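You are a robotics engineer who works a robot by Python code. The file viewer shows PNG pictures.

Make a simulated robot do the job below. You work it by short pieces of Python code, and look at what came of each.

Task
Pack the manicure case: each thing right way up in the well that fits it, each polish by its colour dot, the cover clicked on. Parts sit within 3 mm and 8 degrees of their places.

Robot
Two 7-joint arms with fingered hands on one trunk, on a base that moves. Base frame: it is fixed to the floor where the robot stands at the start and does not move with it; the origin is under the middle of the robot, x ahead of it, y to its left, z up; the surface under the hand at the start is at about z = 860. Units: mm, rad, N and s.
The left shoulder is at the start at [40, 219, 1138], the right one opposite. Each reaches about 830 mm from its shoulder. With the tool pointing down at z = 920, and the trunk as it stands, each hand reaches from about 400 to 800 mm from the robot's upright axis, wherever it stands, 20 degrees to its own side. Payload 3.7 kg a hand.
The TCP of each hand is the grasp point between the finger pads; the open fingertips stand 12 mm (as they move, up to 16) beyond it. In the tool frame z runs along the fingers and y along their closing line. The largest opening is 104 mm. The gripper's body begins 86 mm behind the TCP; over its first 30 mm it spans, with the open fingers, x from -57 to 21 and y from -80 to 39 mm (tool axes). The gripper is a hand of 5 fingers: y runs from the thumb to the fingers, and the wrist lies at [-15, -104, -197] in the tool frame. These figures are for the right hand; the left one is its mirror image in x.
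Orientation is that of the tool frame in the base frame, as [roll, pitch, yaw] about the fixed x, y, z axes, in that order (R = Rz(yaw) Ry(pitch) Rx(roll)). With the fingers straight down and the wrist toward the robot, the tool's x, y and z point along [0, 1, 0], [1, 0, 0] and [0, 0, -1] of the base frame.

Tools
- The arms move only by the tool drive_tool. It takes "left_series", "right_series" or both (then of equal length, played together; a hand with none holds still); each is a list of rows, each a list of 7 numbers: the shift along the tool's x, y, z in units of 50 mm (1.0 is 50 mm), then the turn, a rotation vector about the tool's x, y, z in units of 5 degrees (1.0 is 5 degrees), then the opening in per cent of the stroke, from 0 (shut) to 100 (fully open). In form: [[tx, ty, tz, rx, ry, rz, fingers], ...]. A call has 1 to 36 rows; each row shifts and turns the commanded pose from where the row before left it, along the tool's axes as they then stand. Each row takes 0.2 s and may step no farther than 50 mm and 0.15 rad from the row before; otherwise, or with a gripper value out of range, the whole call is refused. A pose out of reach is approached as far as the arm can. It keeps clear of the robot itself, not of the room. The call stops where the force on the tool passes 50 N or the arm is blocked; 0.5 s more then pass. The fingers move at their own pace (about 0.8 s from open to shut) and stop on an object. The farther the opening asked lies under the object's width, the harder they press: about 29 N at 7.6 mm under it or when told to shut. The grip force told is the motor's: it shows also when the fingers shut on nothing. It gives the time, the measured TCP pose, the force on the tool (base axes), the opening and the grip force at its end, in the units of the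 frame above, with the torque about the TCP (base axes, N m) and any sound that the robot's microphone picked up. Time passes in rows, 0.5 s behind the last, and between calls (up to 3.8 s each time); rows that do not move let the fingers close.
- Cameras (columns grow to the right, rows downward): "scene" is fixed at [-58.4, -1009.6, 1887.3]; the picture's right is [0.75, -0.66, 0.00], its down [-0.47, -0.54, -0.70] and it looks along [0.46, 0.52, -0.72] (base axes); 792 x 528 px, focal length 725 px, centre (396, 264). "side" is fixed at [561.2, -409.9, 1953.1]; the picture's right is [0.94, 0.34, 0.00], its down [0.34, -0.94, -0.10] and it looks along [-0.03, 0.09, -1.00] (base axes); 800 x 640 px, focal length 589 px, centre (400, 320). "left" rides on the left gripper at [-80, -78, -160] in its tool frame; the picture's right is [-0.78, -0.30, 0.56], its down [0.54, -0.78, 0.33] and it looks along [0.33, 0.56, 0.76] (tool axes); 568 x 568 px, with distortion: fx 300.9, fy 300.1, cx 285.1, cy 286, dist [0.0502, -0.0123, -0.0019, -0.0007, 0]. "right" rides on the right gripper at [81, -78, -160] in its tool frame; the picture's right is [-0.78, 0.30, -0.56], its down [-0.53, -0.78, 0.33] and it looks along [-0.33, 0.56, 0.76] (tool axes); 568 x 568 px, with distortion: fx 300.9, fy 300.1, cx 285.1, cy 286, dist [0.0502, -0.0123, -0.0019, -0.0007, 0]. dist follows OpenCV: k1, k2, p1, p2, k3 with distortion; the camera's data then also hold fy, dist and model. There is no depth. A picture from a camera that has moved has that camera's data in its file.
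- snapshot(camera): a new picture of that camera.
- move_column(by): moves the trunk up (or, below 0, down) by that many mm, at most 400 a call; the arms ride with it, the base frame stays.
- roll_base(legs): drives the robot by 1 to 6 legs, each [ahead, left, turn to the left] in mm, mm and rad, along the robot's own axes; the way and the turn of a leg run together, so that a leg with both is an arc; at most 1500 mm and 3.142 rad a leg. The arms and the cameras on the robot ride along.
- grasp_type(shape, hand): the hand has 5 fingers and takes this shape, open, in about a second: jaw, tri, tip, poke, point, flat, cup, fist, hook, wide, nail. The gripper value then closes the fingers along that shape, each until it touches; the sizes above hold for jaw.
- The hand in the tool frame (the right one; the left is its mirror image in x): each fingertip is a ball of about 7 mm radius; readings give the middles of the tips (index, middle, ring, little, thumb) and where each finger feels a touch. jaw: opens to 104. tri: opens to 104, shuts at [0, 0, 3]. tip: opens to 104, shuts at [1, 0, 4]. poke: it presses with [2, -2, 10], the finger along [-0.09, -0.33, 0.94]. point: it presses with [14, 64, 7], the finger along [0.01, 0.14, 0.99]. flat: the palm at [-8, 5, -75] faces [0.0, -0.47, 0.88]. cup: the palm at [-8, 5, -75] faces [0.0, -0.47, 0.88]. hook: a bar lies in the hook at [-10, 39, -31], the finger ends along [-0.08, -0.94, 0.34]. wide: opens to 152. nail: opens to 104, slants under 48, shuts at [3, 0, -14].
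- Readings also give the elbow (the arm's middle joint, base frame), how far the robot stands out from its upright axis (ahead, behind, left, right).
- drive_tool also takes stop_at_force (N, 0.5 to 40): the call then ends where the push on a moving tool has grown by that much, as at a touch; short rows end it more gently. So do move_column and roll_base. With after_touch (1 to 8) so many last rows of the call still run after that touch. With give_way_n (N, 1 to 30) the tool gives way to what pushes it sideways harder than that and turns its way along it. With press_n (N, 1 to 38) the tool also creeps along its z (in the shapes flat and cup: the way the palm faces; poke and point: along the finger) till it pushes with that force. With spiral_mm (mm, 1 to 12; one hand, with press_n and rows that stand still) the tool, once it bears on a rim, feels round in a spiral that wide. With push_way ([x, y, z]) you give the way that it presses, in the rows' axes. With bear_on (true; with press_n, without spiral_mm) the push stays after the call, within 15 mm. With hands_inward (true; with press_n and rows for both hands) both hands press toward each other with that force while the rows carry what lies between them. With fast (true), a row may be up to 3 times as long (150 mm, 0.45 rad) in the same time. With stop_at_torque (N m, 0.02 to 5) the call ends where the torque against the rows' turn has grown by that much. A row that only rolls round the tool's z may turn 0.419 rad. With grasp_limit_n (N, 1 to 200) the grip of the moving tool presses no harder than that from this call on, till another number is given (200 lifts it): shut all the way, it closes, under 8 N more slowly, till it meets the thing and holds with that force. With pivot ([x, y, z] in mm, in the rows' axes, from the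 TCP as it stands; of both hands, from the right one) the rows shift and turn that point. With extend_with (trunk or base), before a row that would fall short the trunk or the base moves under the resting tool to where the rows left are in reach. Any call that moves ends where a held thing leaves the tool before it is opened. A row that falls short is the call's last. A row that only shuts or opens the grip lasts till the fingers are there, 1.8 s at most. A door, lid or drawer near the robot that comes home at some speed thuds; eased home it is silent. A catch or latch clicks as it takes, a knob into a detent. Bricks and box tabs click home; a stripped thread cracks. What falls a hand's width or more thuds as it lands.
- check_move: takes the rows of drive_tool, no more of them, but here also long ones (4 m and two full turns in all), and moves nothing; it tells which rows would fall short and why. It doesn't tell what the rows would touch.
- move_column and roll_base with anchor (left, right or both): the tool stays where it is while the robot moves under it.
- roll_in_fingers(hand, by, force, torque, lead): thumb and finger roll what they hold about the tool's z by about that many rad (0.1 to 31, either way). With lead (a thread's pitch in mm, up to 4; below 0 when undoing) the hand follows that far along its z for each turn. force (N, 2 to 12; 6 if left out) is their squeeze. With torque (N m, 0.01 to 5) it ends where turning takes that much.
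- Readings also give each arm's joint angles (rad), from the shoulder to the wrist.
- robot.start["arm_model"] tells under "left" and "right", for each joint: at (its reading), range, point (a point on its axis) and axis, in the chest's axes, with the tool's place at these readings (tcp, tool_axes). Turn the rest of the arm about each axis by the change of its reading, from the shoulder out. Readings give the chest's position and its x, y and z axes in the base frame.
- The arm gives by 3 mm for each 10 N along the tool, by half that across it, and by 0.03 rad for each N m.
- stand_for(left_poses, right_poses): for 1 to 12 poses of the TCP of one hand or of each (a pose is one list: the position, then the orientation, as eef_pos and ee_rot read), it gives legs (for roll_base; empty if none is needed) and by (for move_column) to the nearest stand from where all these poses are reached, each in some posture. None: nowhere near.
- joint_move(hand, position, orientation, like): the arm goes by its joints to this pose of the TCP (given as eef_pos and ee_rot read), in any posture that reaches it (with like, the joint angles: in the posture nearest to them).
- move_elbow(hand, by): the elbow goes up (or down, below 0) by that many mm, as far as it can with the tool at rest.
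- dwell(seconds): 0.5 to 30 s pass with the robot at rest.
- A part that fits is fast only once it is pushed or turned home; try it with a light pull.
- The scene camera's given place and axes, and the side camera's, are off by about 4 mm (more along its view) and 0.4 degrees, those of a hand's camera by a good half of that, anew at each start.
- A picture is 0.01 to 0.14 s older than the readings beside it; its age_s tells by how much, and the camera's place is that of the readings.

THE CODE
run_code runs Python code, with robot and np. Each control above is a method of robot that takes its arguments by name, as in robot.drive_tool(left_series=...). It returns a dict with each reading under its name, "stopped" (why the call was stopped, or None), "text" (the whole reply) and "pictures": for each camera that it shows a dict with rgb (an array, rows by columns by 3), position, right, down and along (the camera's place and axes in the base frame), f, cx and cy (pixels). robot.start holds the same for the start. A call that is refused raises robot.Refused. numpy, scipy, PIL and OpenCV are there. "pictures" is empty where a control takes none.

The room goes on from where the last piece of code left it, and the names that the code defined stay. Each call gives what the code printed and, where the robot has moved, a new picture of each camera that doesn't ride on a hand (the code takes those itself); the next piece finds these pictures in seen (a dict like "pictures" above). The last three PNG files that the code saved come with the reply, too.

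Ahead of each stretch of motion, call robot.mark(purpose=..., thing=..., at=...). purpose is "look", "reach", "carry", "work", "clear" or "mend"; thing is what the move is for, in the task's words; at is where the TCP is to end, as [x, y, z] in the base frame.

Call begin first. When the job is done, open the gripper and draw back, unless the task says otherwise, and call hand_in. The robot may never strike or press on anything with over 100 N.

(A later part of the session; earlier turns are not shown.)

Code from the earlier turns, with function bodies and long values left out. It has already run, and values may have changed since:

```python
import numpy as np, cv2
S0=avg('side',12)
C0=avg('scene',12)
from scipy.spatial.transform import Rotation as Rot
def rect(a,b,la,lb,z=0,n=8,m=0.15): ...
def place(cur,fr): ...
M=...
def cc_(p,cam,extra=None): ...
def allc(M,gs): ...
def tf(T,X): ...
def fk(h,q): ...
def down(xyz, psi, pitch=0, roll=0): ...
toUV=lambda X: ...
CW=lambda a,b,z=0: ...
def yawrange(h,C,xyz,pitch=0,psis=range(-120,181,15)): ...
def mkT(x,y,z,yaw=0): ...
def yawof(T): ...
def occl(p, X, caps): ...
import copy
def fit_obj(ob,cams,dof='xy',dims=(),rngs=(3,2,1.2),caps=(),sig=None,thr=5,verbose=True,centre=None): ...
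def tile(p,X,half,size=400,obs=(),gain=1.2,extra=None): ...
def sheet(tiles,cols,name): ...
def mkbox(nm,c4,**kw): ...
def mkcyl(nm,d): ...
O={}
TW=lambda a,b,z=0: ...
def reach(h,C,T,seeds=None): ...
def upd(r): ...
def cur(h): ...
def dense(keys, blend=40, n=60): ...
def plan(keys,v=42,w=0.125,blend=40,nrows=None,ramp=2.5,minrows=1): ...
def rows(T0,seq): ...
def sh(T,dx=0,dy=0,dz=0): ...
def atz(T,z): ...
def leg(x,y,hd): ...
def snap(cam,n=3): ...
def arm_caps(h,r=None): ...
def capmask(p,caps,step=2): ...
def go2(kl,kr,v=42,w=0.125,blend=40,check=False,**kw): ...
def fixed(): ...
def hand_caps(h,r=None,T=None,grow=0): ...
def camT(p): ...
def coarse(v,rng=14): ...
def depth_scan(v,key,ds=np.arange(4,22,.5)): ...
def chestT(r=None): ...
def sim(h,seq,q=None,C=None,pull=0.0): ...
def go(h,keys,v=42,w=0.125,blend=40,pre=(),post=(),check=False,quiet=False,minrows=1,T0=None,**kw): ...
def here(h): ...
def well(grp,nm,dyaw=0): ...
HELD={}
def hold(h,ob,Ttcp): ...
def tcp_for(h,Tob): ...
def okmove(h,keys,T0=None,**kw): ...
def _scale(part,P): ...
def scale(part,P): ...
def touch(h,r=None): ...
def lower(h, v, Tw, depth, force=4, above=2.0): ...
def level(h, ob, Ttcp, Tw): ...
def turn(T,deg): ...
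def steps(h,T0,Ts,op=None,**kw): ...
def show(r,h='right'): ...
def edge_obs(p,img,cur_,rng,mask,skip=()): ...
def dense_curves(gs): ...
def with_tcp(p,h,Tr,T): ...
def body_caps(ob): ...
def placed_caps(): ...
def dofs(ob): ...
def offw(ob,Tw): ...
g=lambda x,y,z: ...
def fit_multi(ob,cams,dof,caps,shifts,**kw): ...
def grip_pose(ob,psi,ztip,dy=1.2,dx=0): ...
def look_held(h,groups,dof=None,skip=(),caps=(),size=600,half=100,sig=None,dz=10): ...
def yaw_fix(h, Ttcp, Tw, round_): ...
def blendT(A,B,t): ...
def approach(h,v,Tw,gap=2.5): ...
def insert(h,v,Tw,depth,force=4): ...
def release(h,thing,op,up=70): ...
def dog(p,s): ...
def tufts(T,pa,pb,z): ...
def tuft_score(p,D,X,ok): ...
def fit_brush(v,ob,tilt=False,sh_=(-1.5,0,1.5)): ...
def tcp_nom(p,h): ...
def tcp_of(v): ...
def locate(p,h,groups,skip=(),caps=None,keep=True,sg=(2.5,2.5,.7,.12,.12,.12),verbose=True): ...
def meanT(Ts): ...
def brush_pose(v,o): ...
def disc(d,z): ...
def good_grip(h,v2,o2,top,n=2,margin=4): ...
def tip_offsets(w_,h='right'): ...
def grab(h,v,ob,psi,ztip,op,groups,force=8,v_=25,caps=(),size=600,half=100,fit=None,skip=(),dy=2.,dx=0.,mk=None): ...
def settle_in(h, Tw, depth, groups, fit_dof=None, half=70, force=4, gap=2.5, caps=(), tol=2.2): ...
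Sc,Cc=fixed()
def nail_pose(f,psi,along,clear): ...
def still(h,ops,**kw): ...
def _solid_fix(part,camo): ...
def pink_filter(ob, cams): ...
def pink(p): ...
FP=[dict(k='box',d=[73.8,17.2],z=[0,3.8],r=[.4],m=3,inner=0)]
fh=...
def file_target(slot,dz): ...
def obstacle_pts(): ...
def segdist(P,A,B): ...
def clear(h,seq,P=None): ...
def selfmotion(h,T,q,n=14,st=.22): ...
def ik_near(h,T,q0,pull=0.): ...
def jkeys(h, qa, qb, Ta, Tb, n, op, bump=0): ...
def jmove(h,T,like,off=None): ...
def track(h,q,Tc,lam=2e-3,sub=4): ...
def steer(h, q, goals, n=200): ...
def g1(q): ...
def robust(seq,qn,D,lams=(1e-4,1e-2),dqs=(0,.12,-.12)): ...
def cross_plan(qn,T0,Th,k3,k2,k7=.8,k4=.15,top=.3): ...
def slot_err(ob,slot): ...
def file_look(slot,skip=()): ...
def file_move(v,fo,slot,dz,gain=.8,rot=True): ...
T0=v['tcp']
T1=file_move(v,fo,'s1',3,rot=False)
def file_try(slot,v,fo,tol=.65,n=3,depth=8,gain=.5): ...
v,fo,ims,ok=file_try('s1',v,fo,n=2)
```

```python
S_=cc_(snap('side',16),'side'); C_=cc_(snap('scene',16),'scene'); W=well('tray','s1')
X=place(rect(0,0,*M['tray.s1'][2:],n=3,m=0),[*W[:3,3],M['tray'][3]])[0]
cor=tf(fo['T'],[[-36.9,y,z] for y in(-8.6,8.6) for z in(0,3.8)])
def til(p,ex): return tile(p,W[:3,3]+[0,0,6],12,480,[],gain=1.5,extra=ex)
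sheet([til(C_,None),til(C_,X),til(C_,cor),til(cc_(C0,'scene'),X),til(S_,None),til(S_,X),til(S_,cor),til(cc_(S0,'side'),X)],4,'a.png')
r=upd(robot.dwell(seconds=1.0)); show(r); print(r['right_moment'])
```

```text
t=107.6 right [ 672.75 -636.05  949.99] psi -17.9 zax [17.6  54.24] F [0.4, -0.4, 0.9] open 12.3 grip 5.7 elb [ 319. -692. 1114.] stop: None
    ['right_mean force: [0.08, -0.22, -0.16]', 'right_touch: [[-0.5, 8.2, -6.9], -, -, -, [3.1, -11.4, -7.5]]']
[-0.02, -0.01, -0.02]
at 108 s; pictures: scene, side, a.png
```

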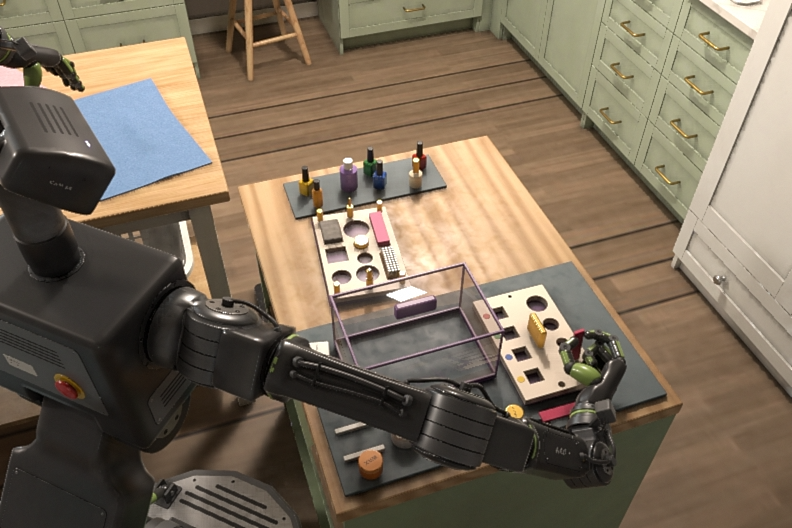

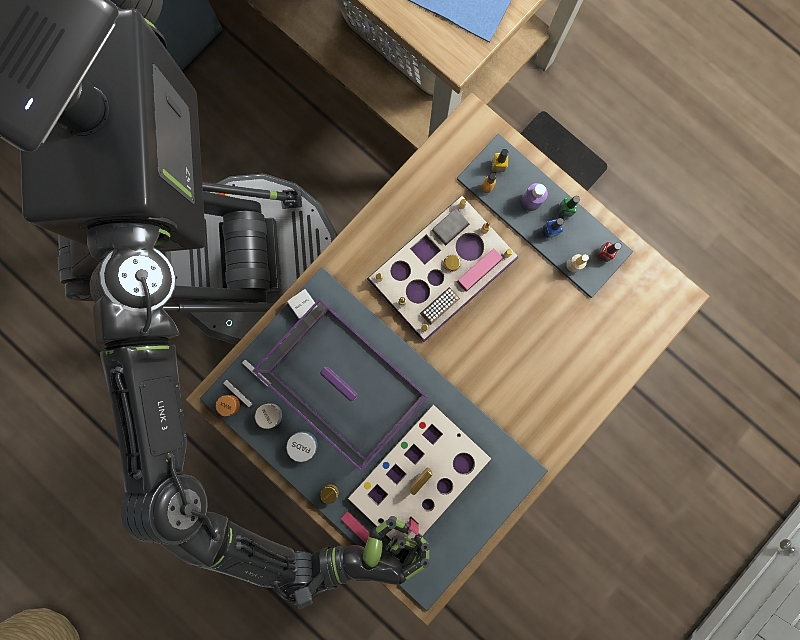

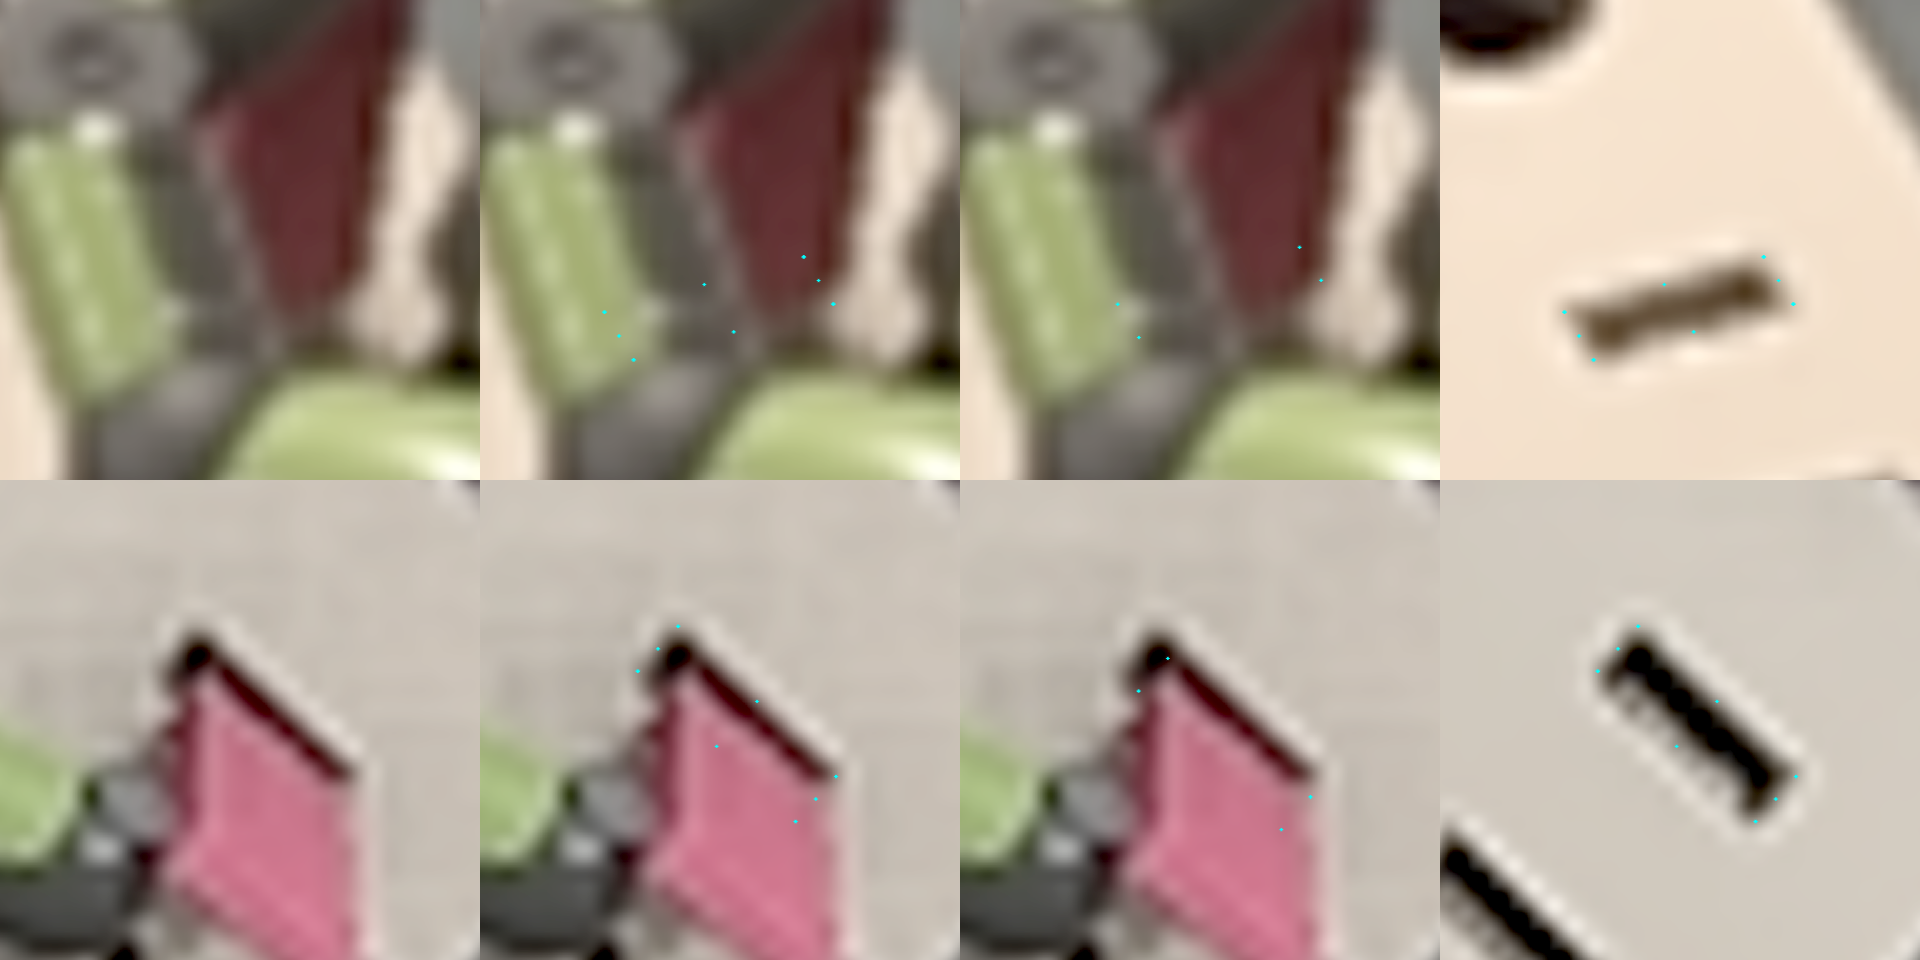

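```python
hold('right',fo,v['tcp']); T0=v['tcp']; T1=file_move(v,fo,'s1',5.5,gain=.5)
steps('right',T0,[sh(T0,dz=3.5),blendT(sh(T0,dz=3.5),T1,.6),T1]); v,fo,ims,SC=file_look('s1'); e=slot_err(fo,'s1'); sheet(ims,3,'a.png'); print(np.linalg.inv(v['tcp'])@fo['T'])
```

```text
in hand [-25.15   0.36  -6.  ]
t=108.5 right [ 670.85 -635.35  952.69] psi -18.0 zax [17.81 54.02] F [0.7, -1.3, 0.1] open 12.3 grip 4.2 elb [ 315. -694. 1116.] stop: None
    ['right_touch: [[-0.5, 8.4, -7.5], -, -, -, [3.0, -11.1, -7.7]]']
  located: 198/296 pts, med 0.20 px; tcp [ 672.35 -635.65  953.65] d [-0.21 -4.08 -1.29 -0.27 -0.12  0.07]
  foot (a,b,z) [0.62 0.67 5.8 ] top [ 2.03  3.15 79.54] lean a,b (deg) [1.1  1.93] twist -0.3
  fit 69 79 [(0, 11), (1, 44), (2, 24)]
  foot (a,b,z) [0.22 1.02 5.84] top [ 1.88  3.16 79.59] lean a,b (deg) [1.29 1.66] twist 1.0
  foot (a,b,z) [0.22 1.02 5.84] top [ 1.88  3.16 79.59] lean a,b (deg) [1.29 1.66] twist 1.0
[[  0.99  -0.07   0.14 -25.09]
 [ -0.06  -1.    -0.07   0.11]
 [  0.14   0.06  -0.99  -6.25]
 [  0.     0.     0.     1.  ]]
at 108 s; pictures: scene, side, a.png
```

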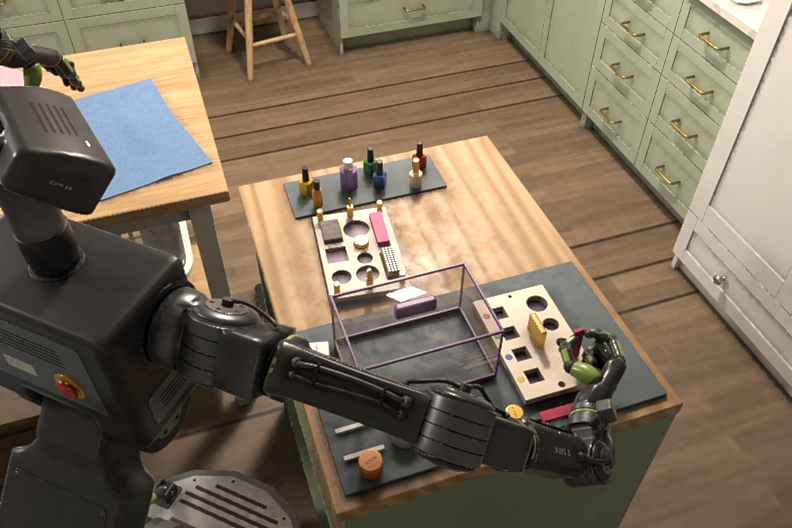

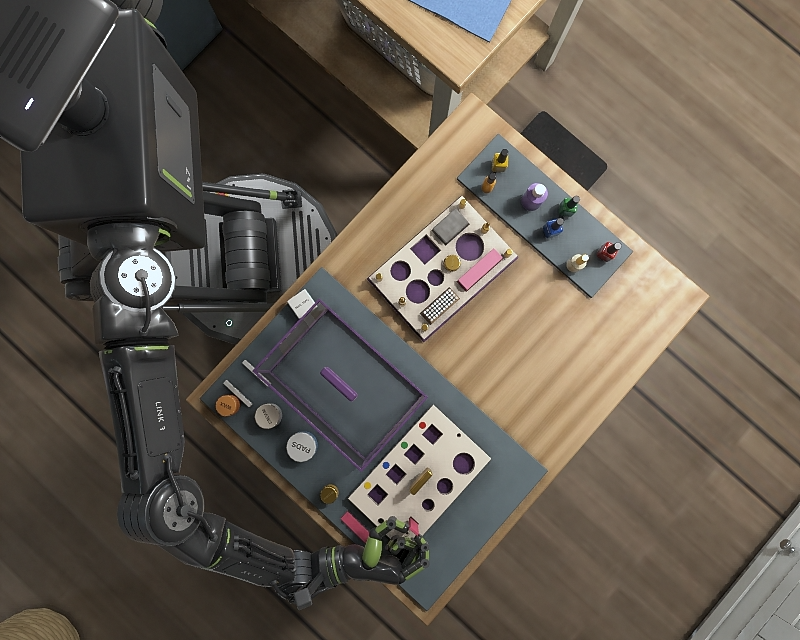

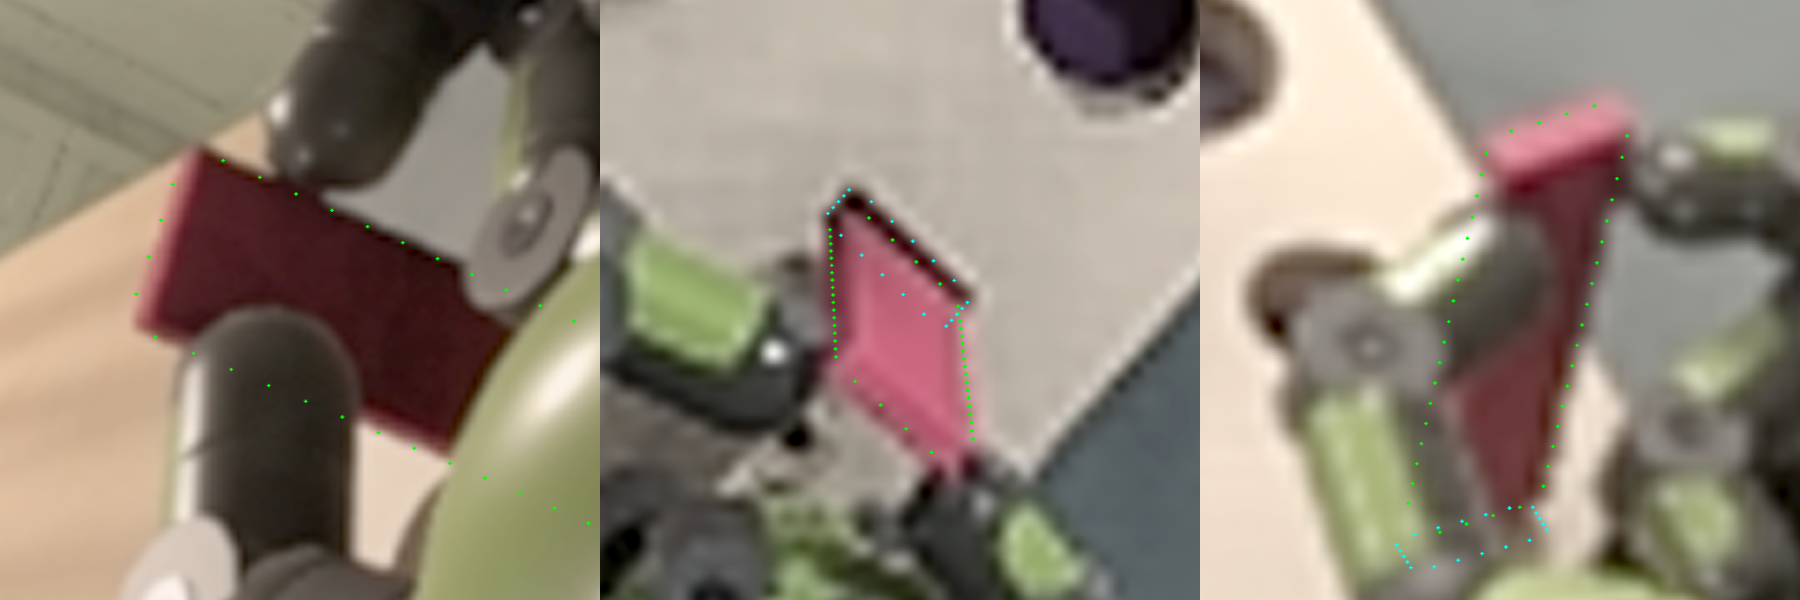

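```python
hold('right',fo,v['tcp']); T0=v['tcp']; W=well('tray','s1'); T1=sh(T0,*(-.4*W[:3,1]))
steps('right',T0,[sh(T1,dz=z) for z in (-1.5,-3.5,-6,-9,-12)],stop_at_force=2.5); v,fo,ims,SC=file_look('s1'); sheet(ims,3,'a.png'); print(np.linalg.inv(v['tcp'])@fo['T'])
```

```text
in hand [-25.09   0.11  -6.25]
t=110.0 right [ 673.95 -635.55  949.85] psi -18.2 zax [17.98 53.98] F [-0.1, 0.8, 0.0] open 12.3 grip 5.7 elb [ 317. -689. 1113.] stop: stopped in row 5 (right hand): the force on the tool changed by as much as was asked; the 
    ['right_touch: [[-1.3, 7.1, -7.3], -, -, [-54.1, 15.3, -65.7], [2.6, -11.1, -8.1]]']
  located: 201/299 pts, med 0.20 px; tcp [ 672.99 -636.26  948.43] d [-1.73 -3.5  -1.18  0.01 -0.08 -0.01]
  foot (a,b,z) [0.03 0.4  0.61] top [ 1.55  2.29 74.37] lean a,b (deg) [1.18 1.47] twist 1.0
  fit 65 80 [(0, 11), (1, 44), (2, 25)]
  foot (a,b,z) [ 0.16 -0.02  0.54] top [ 1.69  2.28 74.29] lean a,b (deg) [1.19 1.78] twist 0.6
[[  0.99  -0.08   0.14 -25.16]
 [ -0.07  -0.99  -0.08   0.35]
 [  0.14   0.07  -0.99  -6.14]
 [  0.     0.     0.     1.  ]]
at 110 s; pictures: scene, side, a.png
```

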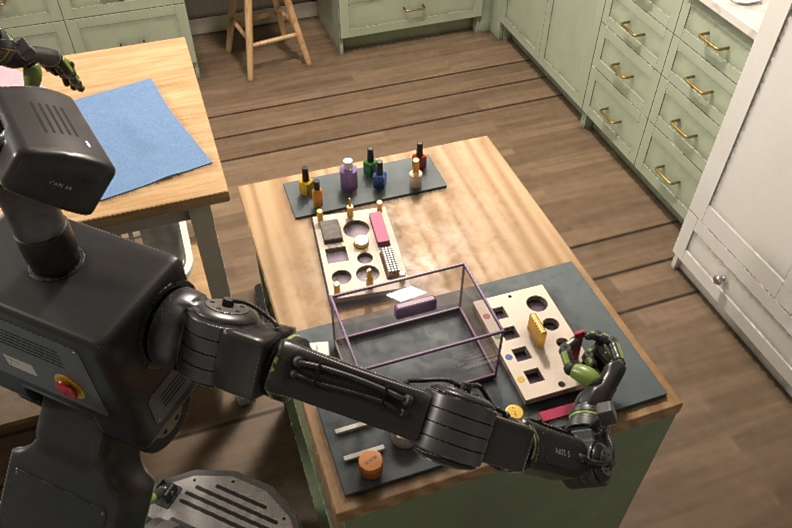

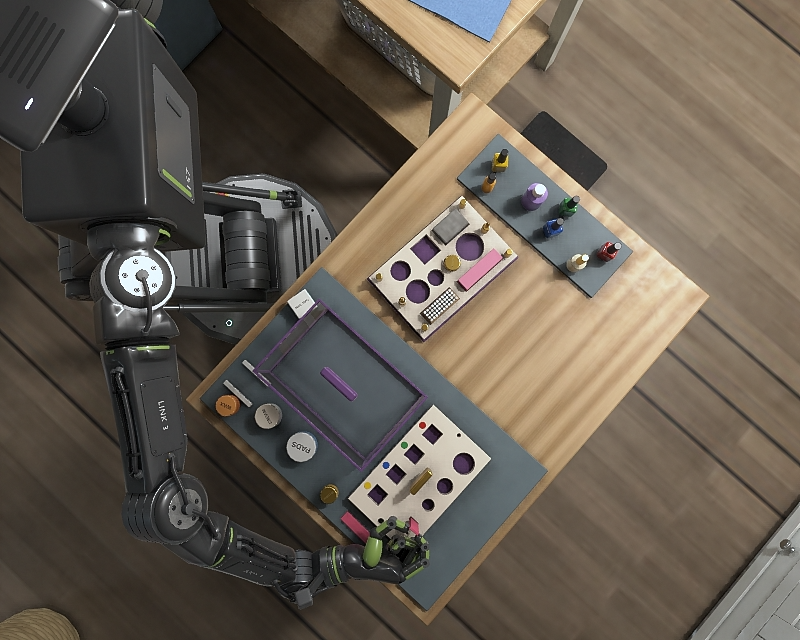

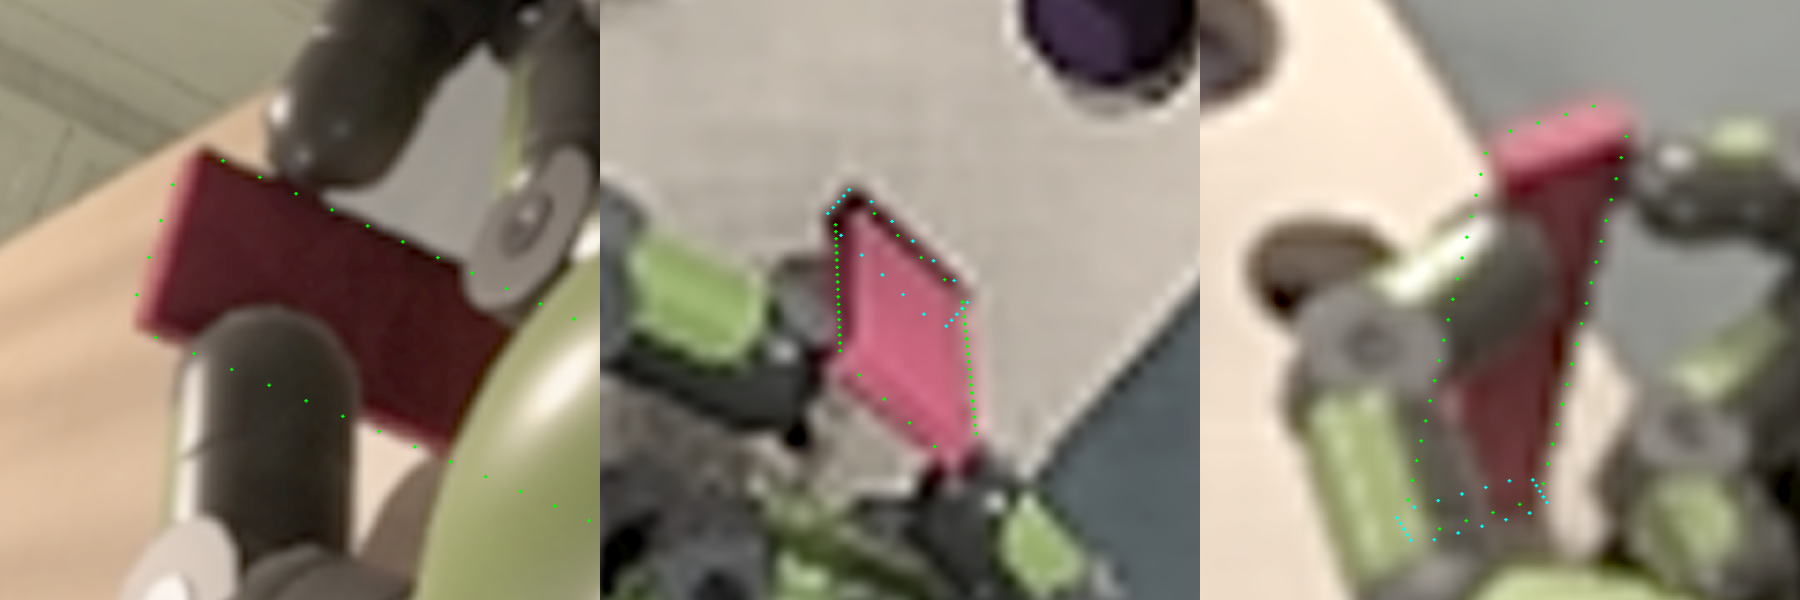

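```python
def rot_about(T,c,axis,deg):
    R=Rot.from_rotvec(np.asarray(axis)*np.radians(deg)).as_matrix(); T=T.copy(); T[:3,:3]=R@T[:3,:3]; T[:3,3]=c+R@(T[:3,3]-c); return T
hold('right',fo,v['tcp']); T0=v['tcp']; bax=W[:3,1]; foot=W[:3,3]
Ta=rot_about(T0,foot,bax,4.5); print(tf(T0,[-54,15,-66]),tf(Ta,[-54,15,-66]))
steps('right',T0,[blendT(T0,Ta,.5),Ta,sh(Ta,dz=-2),sh(Ta,*(-.3*W[:3,0][:2]),-4.2)],stop_at_force=2.5); v,fo,ims,SC=file_look('s1'); sheet(ims,3,'a.png'); print(np.linalg.inv(v['tcp'])@fo['T'])
```

```text
in hand [-25.16   0.35  -6.14]
[ 666.81 -696.36  886.4 ] [ 666.91 -696.13  890.47]
t=111.1 right [ 674.29 -631.36  943.33] psi -18.3 zax [18.13 54.3 ] F [0.4, -0.9, 0.1] open 12.4 grip 4.5 elb [ 310. -695. 1121.] stop: None
    ['right_touch: [[-0.5, 7.8, -7.4], -, -, [-54.0, 17.5, -65.7], [5.5, -11.1, -8.2]]']
  located: 242/325 pts, med 0.16 px; tcp [ 674.59 -630.98  945.29] d [ 0.25 -4.56 -0.99 -0.04 -0.04 -0.  ]
  foot (a,b,z) [ 0.8   0.74 -1.96] top [ 8.07  2.84 71.45] lean a,b (deg) [5.65 1.63] twist 0.7
  fit 66 78 [(0, 12), (1, 44), (2, 22)]
  foot (a,b,z) [ 0.65  1.97 -1.44] top [ 7.81  2.86 72.  ] lean a,b (deg) [5.56 0.69] twist -0.2
[[  0.99  -0.06   0.14 -24.64]
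 [ -0.05  -0.99  -0.09  -0.29]
 [  0.14   0.08  -0.99  -6.28]
 [  0.     0.     0.     1.  ]]
at 111 s; pictures: scene, side, a.png
```

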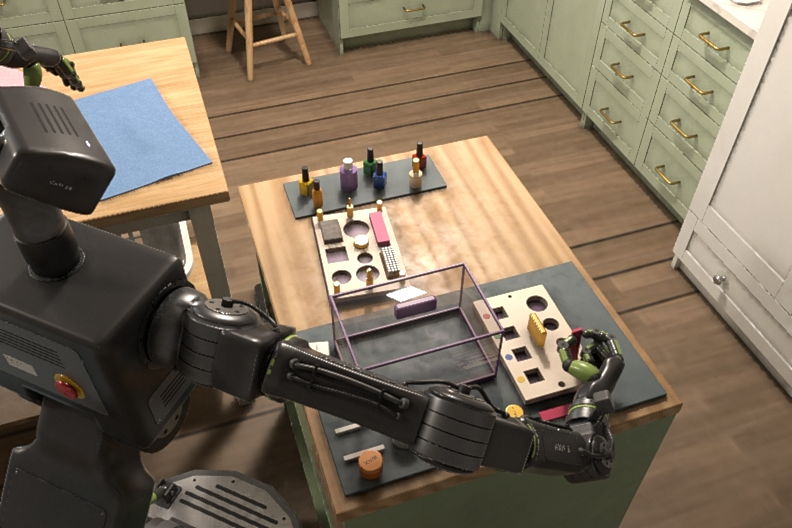

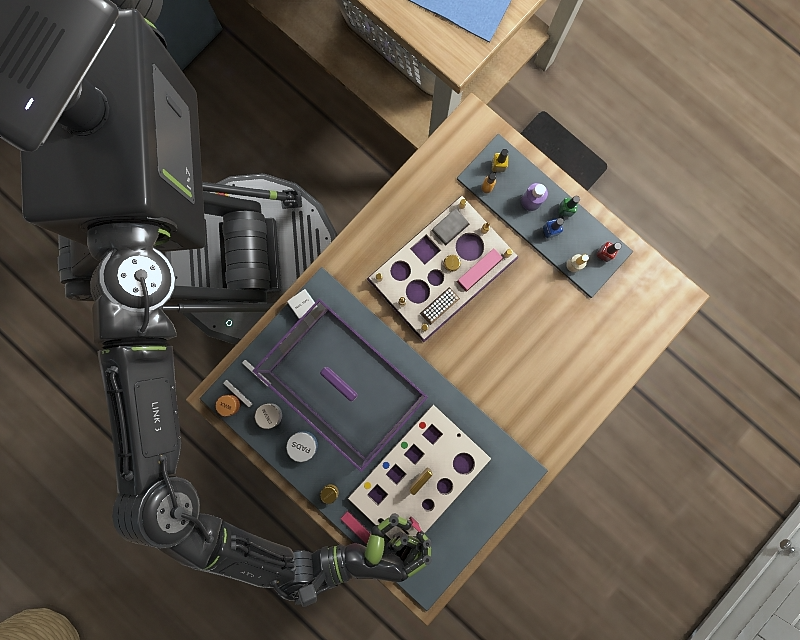

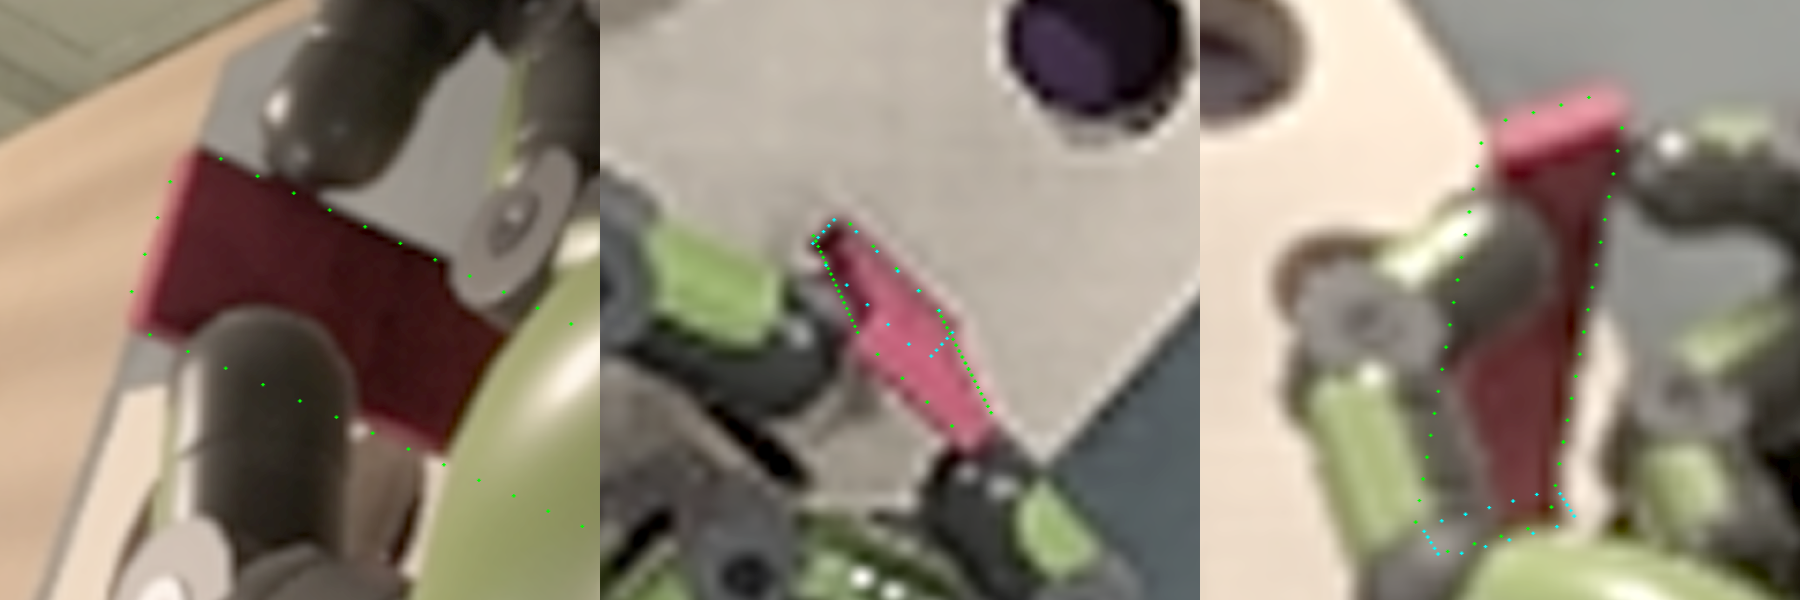

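```python
hold('right',fo,v['tcp']); T0=v['tcp']; pin=tf(T0,[2,-1.5,-7.6]); pw=tf(np.linalg.inv(W),pin); print('pinch over slot',pw)
def step_pose(t,dz):
    T=rot_about(T0,pin,bax,11*t); T[:3,3]+=-W[:3,0]*pw[0]*t*.95-W[:3,1]*pw[1]*t*.6+[0,0,dz]; return T
steps('right',T0,[step_pose(.3,-2),step_pose(.6,-4.5),step_pose(.85,-7),step_pose(1,-9)],stop_at_force=3); v,fo,ims,SC=file_look('s1'); sheet(ims,3,'a.png'); print(np.linalg.inv(v['tcp'])@fo['T'])
```

```text
in hand [-24.64  -0.29  -6.28]
pinch over slot [ 3.67  2.2  61.69]
t=112.4 right [ 673.59 -635.58  933.39] psi -18.8 zax [17.76 53.83] F [0.3, 0.1, -0.2] open 12.1 grip 4.3 elb [ 296. -702. 1133.] stop: None
    ['right_touch: [[0.0, 7.8, -8.0], -, -, -, [2.5, -11.1, -7.0]]']
  located: 331/416 pts, med 0.16 px; tcp [ 673.91 -635.4   932.33] d [ 0.09 -3.6  -0.79  0.    0.02  0.07]
  foot (a,b,z) [-15.1    0.82 -11.25] top [ 5.81  1.76 59.52] lean a,b (deg) [16.24  0.74] twist 0.1
  fit 36 61 [(0, 14), (1, 32), (2, 15)]
  foot (a,b,z) [ -9.27   5.03 -11.98] top [ 3.07  1.96 60.71] lean a,b (deg) [ 9.58 -2.38] twist -4.3
[[  1.    -0.01   0.02 -24.06]
 [ -0.01  -0.99  -0.15  -2.27]
 [  0.02   0.15  -0.99  -4.6 ]
 [  0.     0.     0.     1.  ]]
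at 112 s; pictures: scene, side, a.png
```

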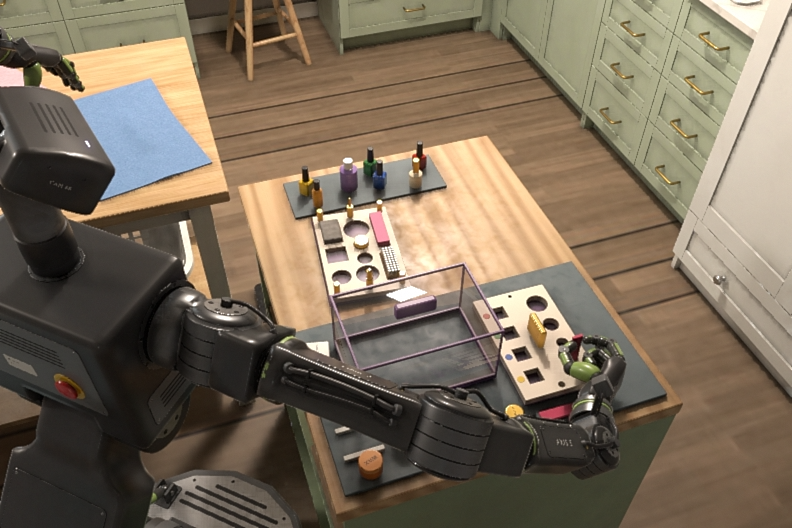

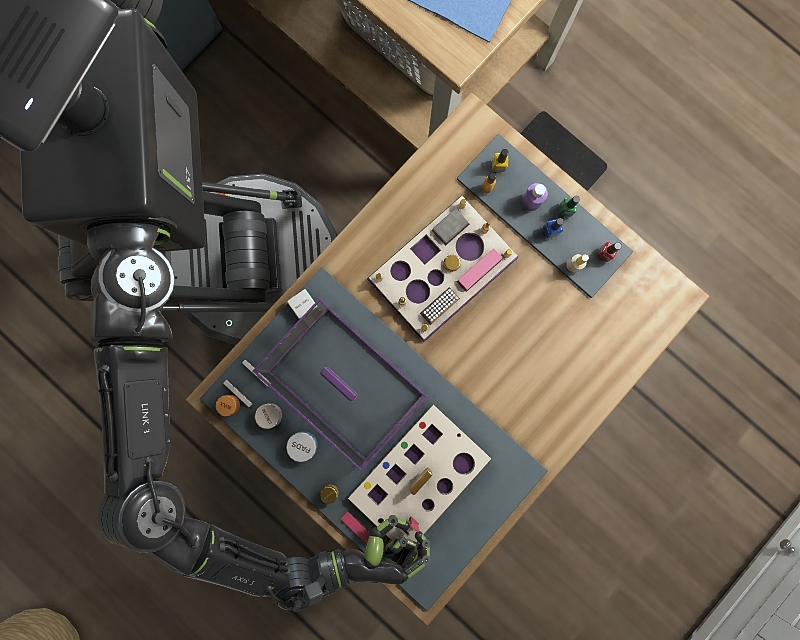

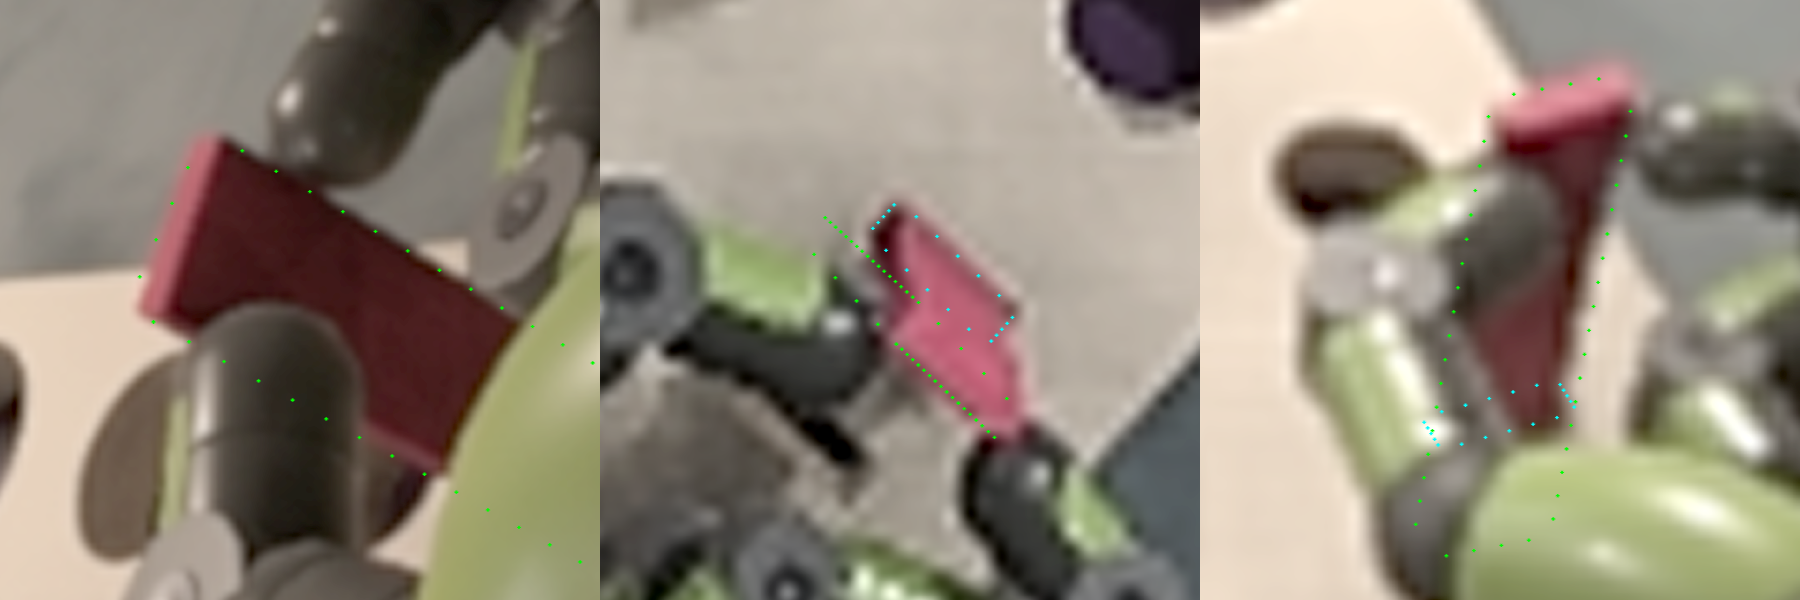

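```python
T0=v['tcp']; robot.mark(purpose='clear',thing='nail file',at=list(T0[:3,3]-W[:3,0]*30+[0,0,40]))
Ta=sh(T0,*(-W[:3,0]*1.2-W[:3,1]*1.0))
r=steps('right',T0,[Ta,Ta],op=[0,26]); HELD.pop('right')
Tb_=sh(Ta,*(-W[:3,0]*16+[0,0,8])); Tc_=sh(Ta,*(-W[:3,0]*32+[0,0,45]))
r=go('right',[(Tb_,27),(Tc_,27)],T0=Ta,v=22,blend=10); print(r['right_joint angles'])
S_=cc_(snap('side',8),'side'); C_=cc_(snap('scene',8),'scene')
def standing(slot,cams,caps=()):
    o=dict(fh,T=file_target(slot,-13.5)); o['parts']=[dict(k='box',d=[73.8,17.2],z=[0,3.8],r=[.4],m=3,inner=0)]; W=well('tray',slot)
    o=fit_obj(o,[pink(c) for c in cams],'zrp',centre=W[:3,3]+[0,0,-7],caps=list(caps)+[(W[:3,3]+[0,0,-14]+W[:3,1]*s_,W[:3,3]+[0,0,-6]+W[:3,1]*s_,8) for s_ in (-5,5)],rngs=(6,4,2,1.5),thr=12); slot_err(o,slot); return o
fa=standing('s1',[S_,C_],hand_caps('right',T=here('right')))
fB=O['fB']; print('file B in the tray frame',tf(np.linalg.inv(mkT(*M['tray']))@fB['T'],[[-37,8.7,0],[-26,0,0],[37,8.7,0]]))
Th_=here('right'); ex=tf(Th_,[[2,y,z] for y in range(-60,61,10) for z in (-7,-17,-27)])
sheet([tile(S_,fa['T'][:3,3],20,600,[fa]),tile(C_,fa['T'][:3,3],24,600,[fa],gain=1.4),tile(S_,tf(Th_,[0,0,-30]),42,600,extra=ex,gain=1.4)],3,'a.png')
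```

```text
t=113.9 right [ 675.21 -638.1   934.33] psi -18.9 zax [17.87 53.79] F [-0.7, -0.9, -0.5] open 26.6 grip 0.1 elb [ 296. -702. 1133.] stop: None
    ['right_touch: [-, -, -, [-53.4, 17.6, -44.0], -]']
t=115.5 right [ 661.46 -665.7   975.33] psi -18.9 zax [17.86 53.78] F [0.2, -0.5, 0.1] open 26.6 grip 0.0 elb [ 272. -711. 1150.] stop: None
    rows 6 err [-0.41  0.66 -2.  ] [-0.06  0.09 -0.17]
[0.993, 1.733, -1.724, 1.091, 0.696, 0.972, 2.506]
fA pos [ 672.22 -640.41  910.27] yaw -65.3 tilt [-22.36 -52.75] d [1.53 0.19 0.09] dims [] sd [0.7  0.26 0.25] [(0, 34, 0.08), (1, 13, 0.2)]
  foot (a,b,z) [  0.02   0.02 -11.97] top [-0.16 -0.18 61.83] lean a,b (deg) [-0.14 -0.15] twist 0.0
file B in the tray frame [[-132.66   54.27  -18.34]
 [-141.51   43.4   -18.34]
 [-133.72  -19.72  -18.34]]
at 116 s; pictures: scene, side, a.png
```

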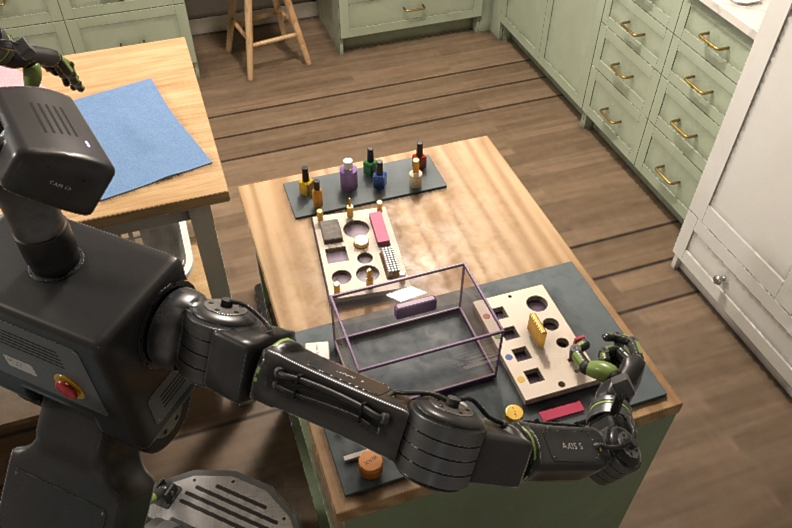

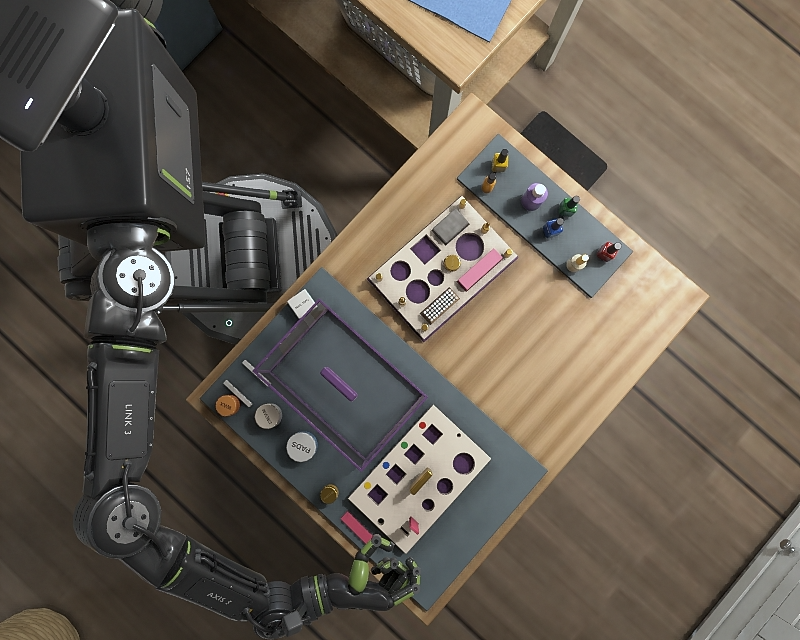

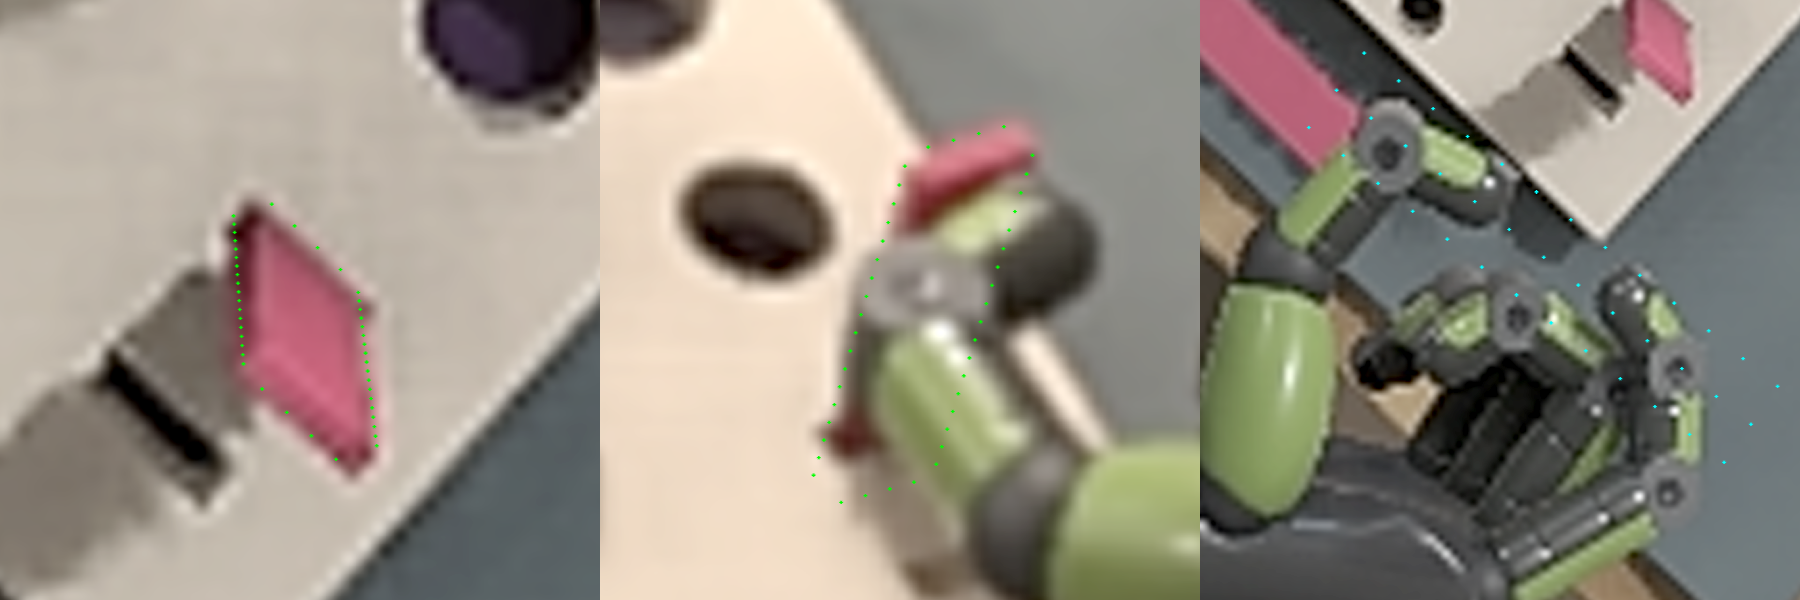

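```python
Tt=mkT(*M['tray']); psiB=yawof(fB['T'])+90; print(psiB)
def push_pose(a,z): return down([*tf(Tt,[a,0,0])[:2],z],M['tray'][3])
Tp0=push_pose(-157,884); T0=here('right')
keys=[(sh(blendT(T0,atz(Tp0,975),.5),*(-Tt[:3,0]*15+[0,0,10])),45),(atz(Tp0,960),55),(atz(Tp0,915),55)]
seq=go('right',keys,check=1,blend=40,v=36,w=.125); P=np.r_[obstacle_pts(),tf(fa['T'],[[36,8,2],[36,-8,2],[10,0,2]])]; clear('right',seq,P)
o=sim('right',seq)
for a in o[::3]+o[-1:]: print(a[0],np.round(a[2]))
```

```text
66.21259212618772
20 rows; elbow z [1148 1146 1141 1135 1129 1123 1116 1110 1108 1112 1118 1126 1125 1089  957  854  978 1028 1028 1025] err 1607.3 margin [0.02 0.02 0.02 0.02 0.78 0.02 0.02] end elbow [-134.86 -406.63 1025.45]
  clearance hand/forearm/upper arm [-17.19  46.59  42.77] lowest hand body, wrist [929.04 537.86]
[ 0.99  1.72 -1.74  1.05  0.69  1.01  2.5 ] [ 276. -710. 1149.]
[ 0.99  1.64 -1.68  0.79  0.46  1.24  2.45] [ 296. -702. 1136.]
[ 1.07  1.5  -1.58  0.43  0.13  1.54  2.33] [ 329. -683. 1117.]
[ 1.31  1.33 -1.63  0.07 -0.2   1.81  2.08] [ 374. -650. 1112.]
[ 1.51  1.28 -1.81  0.05 -0.39  1.88  1.77] [ 388. -638. 1126.]
[ 0.23 -0.38 -2.06  0.05 -0.61  1.99 -0.05] [ 156. -268.  854.]
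[-1.13 -0.38 -2.55  0.05 -2.08  1.6  -2.98] [-136. -411. 1028.]
[-1.13 -0.38 -2.27  0.05 -1.89  0.54 -2.98] [-135. -407. 1025.]
at 116 s; pictures: none, as the robot has not moved
```

```python
def wrist_keys(h,A,B,n,opA,opB,bump=0):
    w_=np.array([-15 if h=='right' else 15,-104.4,-197.2]); ks=[]
    for t in np.linspace(0,1,n+1)[1:]:
        T=blendT(A,B,t); T[:3,3]=tf(A,w_)*(1-t)+tf(B,w_)*t-T[:3,:3]@w_+[0,0,bump*np.sin(np.pi*t)]; ks.append((T,opA+(opB-opA)*t))
    return ks
keys=wrist_keys('right',T0,atz(Tp0,945),6,27,55,bump=25)+[(atz(Tp0,915),55)]
seq=go('right',keys,check=1,blend=40,v=36,w=.125); clear('right',seq,P)
o=sim('right',seq)
for a,(T,_) in list(zip(o,seq))[::3]+[(o[-1],seq[-1])]: print(a[0],np.round(a[2]),np.round(T[:3,3]))
```

```text
20 rows; elbow z [1150 1151 1154 1156 1158 1159 1160 1161 1161 1161 1160 1159 1157 1155 1153 1151 1149 1149 1145 1144] err 0.0 margin [1.96 0.81 0.83 0.82 2.03 0.51 0.51] end elbow [ 300.39 -699.8  1144.48]
  clearance hand/forearm/upper arm [ 37.71 192.62 129.86] lowest hand body, wrist [929.04 948.42]
[ 0.99  1.72 -1.73  1.07  0.69  0.99  2.49] [ 274. -711. 1150.] [ 660. -664.  976.]
[ 0.99  1.75 -1.61  1.07  0.43  1.06  2.43] [ 268. -713. 1157.] [ 642. -643.  989.]
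[ 0.99  1.76 -1.47  1.05  0.13  1.17  2.33] [ 267. -713. 1161.] [ 620. -632.  993.]
[ 0.99  1.75 -1.35  1.02 -0.14  1.28  2.19] [ 271. -711. 1161.] [ 602. -636.  985.]
[ 0.99  1.72 -1.23  0.96 -0.41  1.39  2.  ] [ 280. -708. 1158.] [ 591. -656.  970.]
[ 1.    1.67 -1.13  0.9  -0.68  1.48  1.78] [ 291. -704. 1151.] [ 591. -688.  954.]
[ 0.98  1.64 -1.15  0.86 -0.79  1.45  1.56] [ 300. -700. 1145.] [ 595. -713.  922.]
[ 0.97  1.63 -1.16  0.86 -0.77  1.44  1.55] [ 300. -700. 1144.] [ 595. -713.  915.]
at 116 s; pictures: none, as the robot has not moved
```

```python
robot.mark(purpose='reach',thing='upper tray',at=list(Tp0[:3,3]))
r=go('right',keys,blend=40,v=36,w=.125); print(r['right_fingertips'],r['right_joint angles'])
vb=locate(snap('right'),'right',['tray','mat2','table'],caps=body_caps(fB))
fB=fit_obj(dict(fB,parts=copy.deepcopy(FP)),[pink(vb['pc']),pink(Sc)],'xyw',caps=hand_caps('right',T=vb['tcp'],grow=0)[:10],thr=15)
print('tips in tray frame',tf(np.linalg.inv(Tt)@vb['tcp'],np.array(r['right_fingertips'])[[0,4]]))
sheet([tile(vb['pc'],vb['tcp'][:3,3]+[0,0,-20],130,700,[fB],extra=np.concatenate([c[0] for c in allc(M,['tray']).values()]),gain=1.3)],1,'a.png')
```

```text
t=119.9 right [ 595.46 -713.9   917.83] psi 67.0 zax [-0.07  0.13] F [-0.3, 1.1, 0.0] open 54.9 grip 0.1 elb [ 297. -701. 1146.] stop: None
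    rows 20 err [ 0.11 -0.92  2.83] [ 0.13  0.07 -0.04]
[[-0.3, 34.9, -8.9], [-9.1, -3.6, -46.9], [-25.7, -6.6, -54.7], [-35.6, -7.8, -62.6], [0.0, -35.9, -9.0]] [0.887, 1.648, -1.075, 0.883, -0.763, 1.435, 1.564]
  located: 488/605 pts, med 0.14 px; tcp [ 594.58 -712.34  919.4 ] d [-0.61 -2.65  0.55 -0.14  0.1  -0.01]
fB pos [ 585.37 -691.74  867.  ] yaw -23.7 tilt [0. 0.] d [0.15 0.53 0.05] dims [] sd [0.14 0.09 0.2 ] [(0, 44, 0.16), (1, 28, 0.46)]
tips in tray frame [[-121.8     0.66   42.9 ]
 [-192.6     0.96   43.12]]
at 120 s; pictures: scene, side, a.png
```

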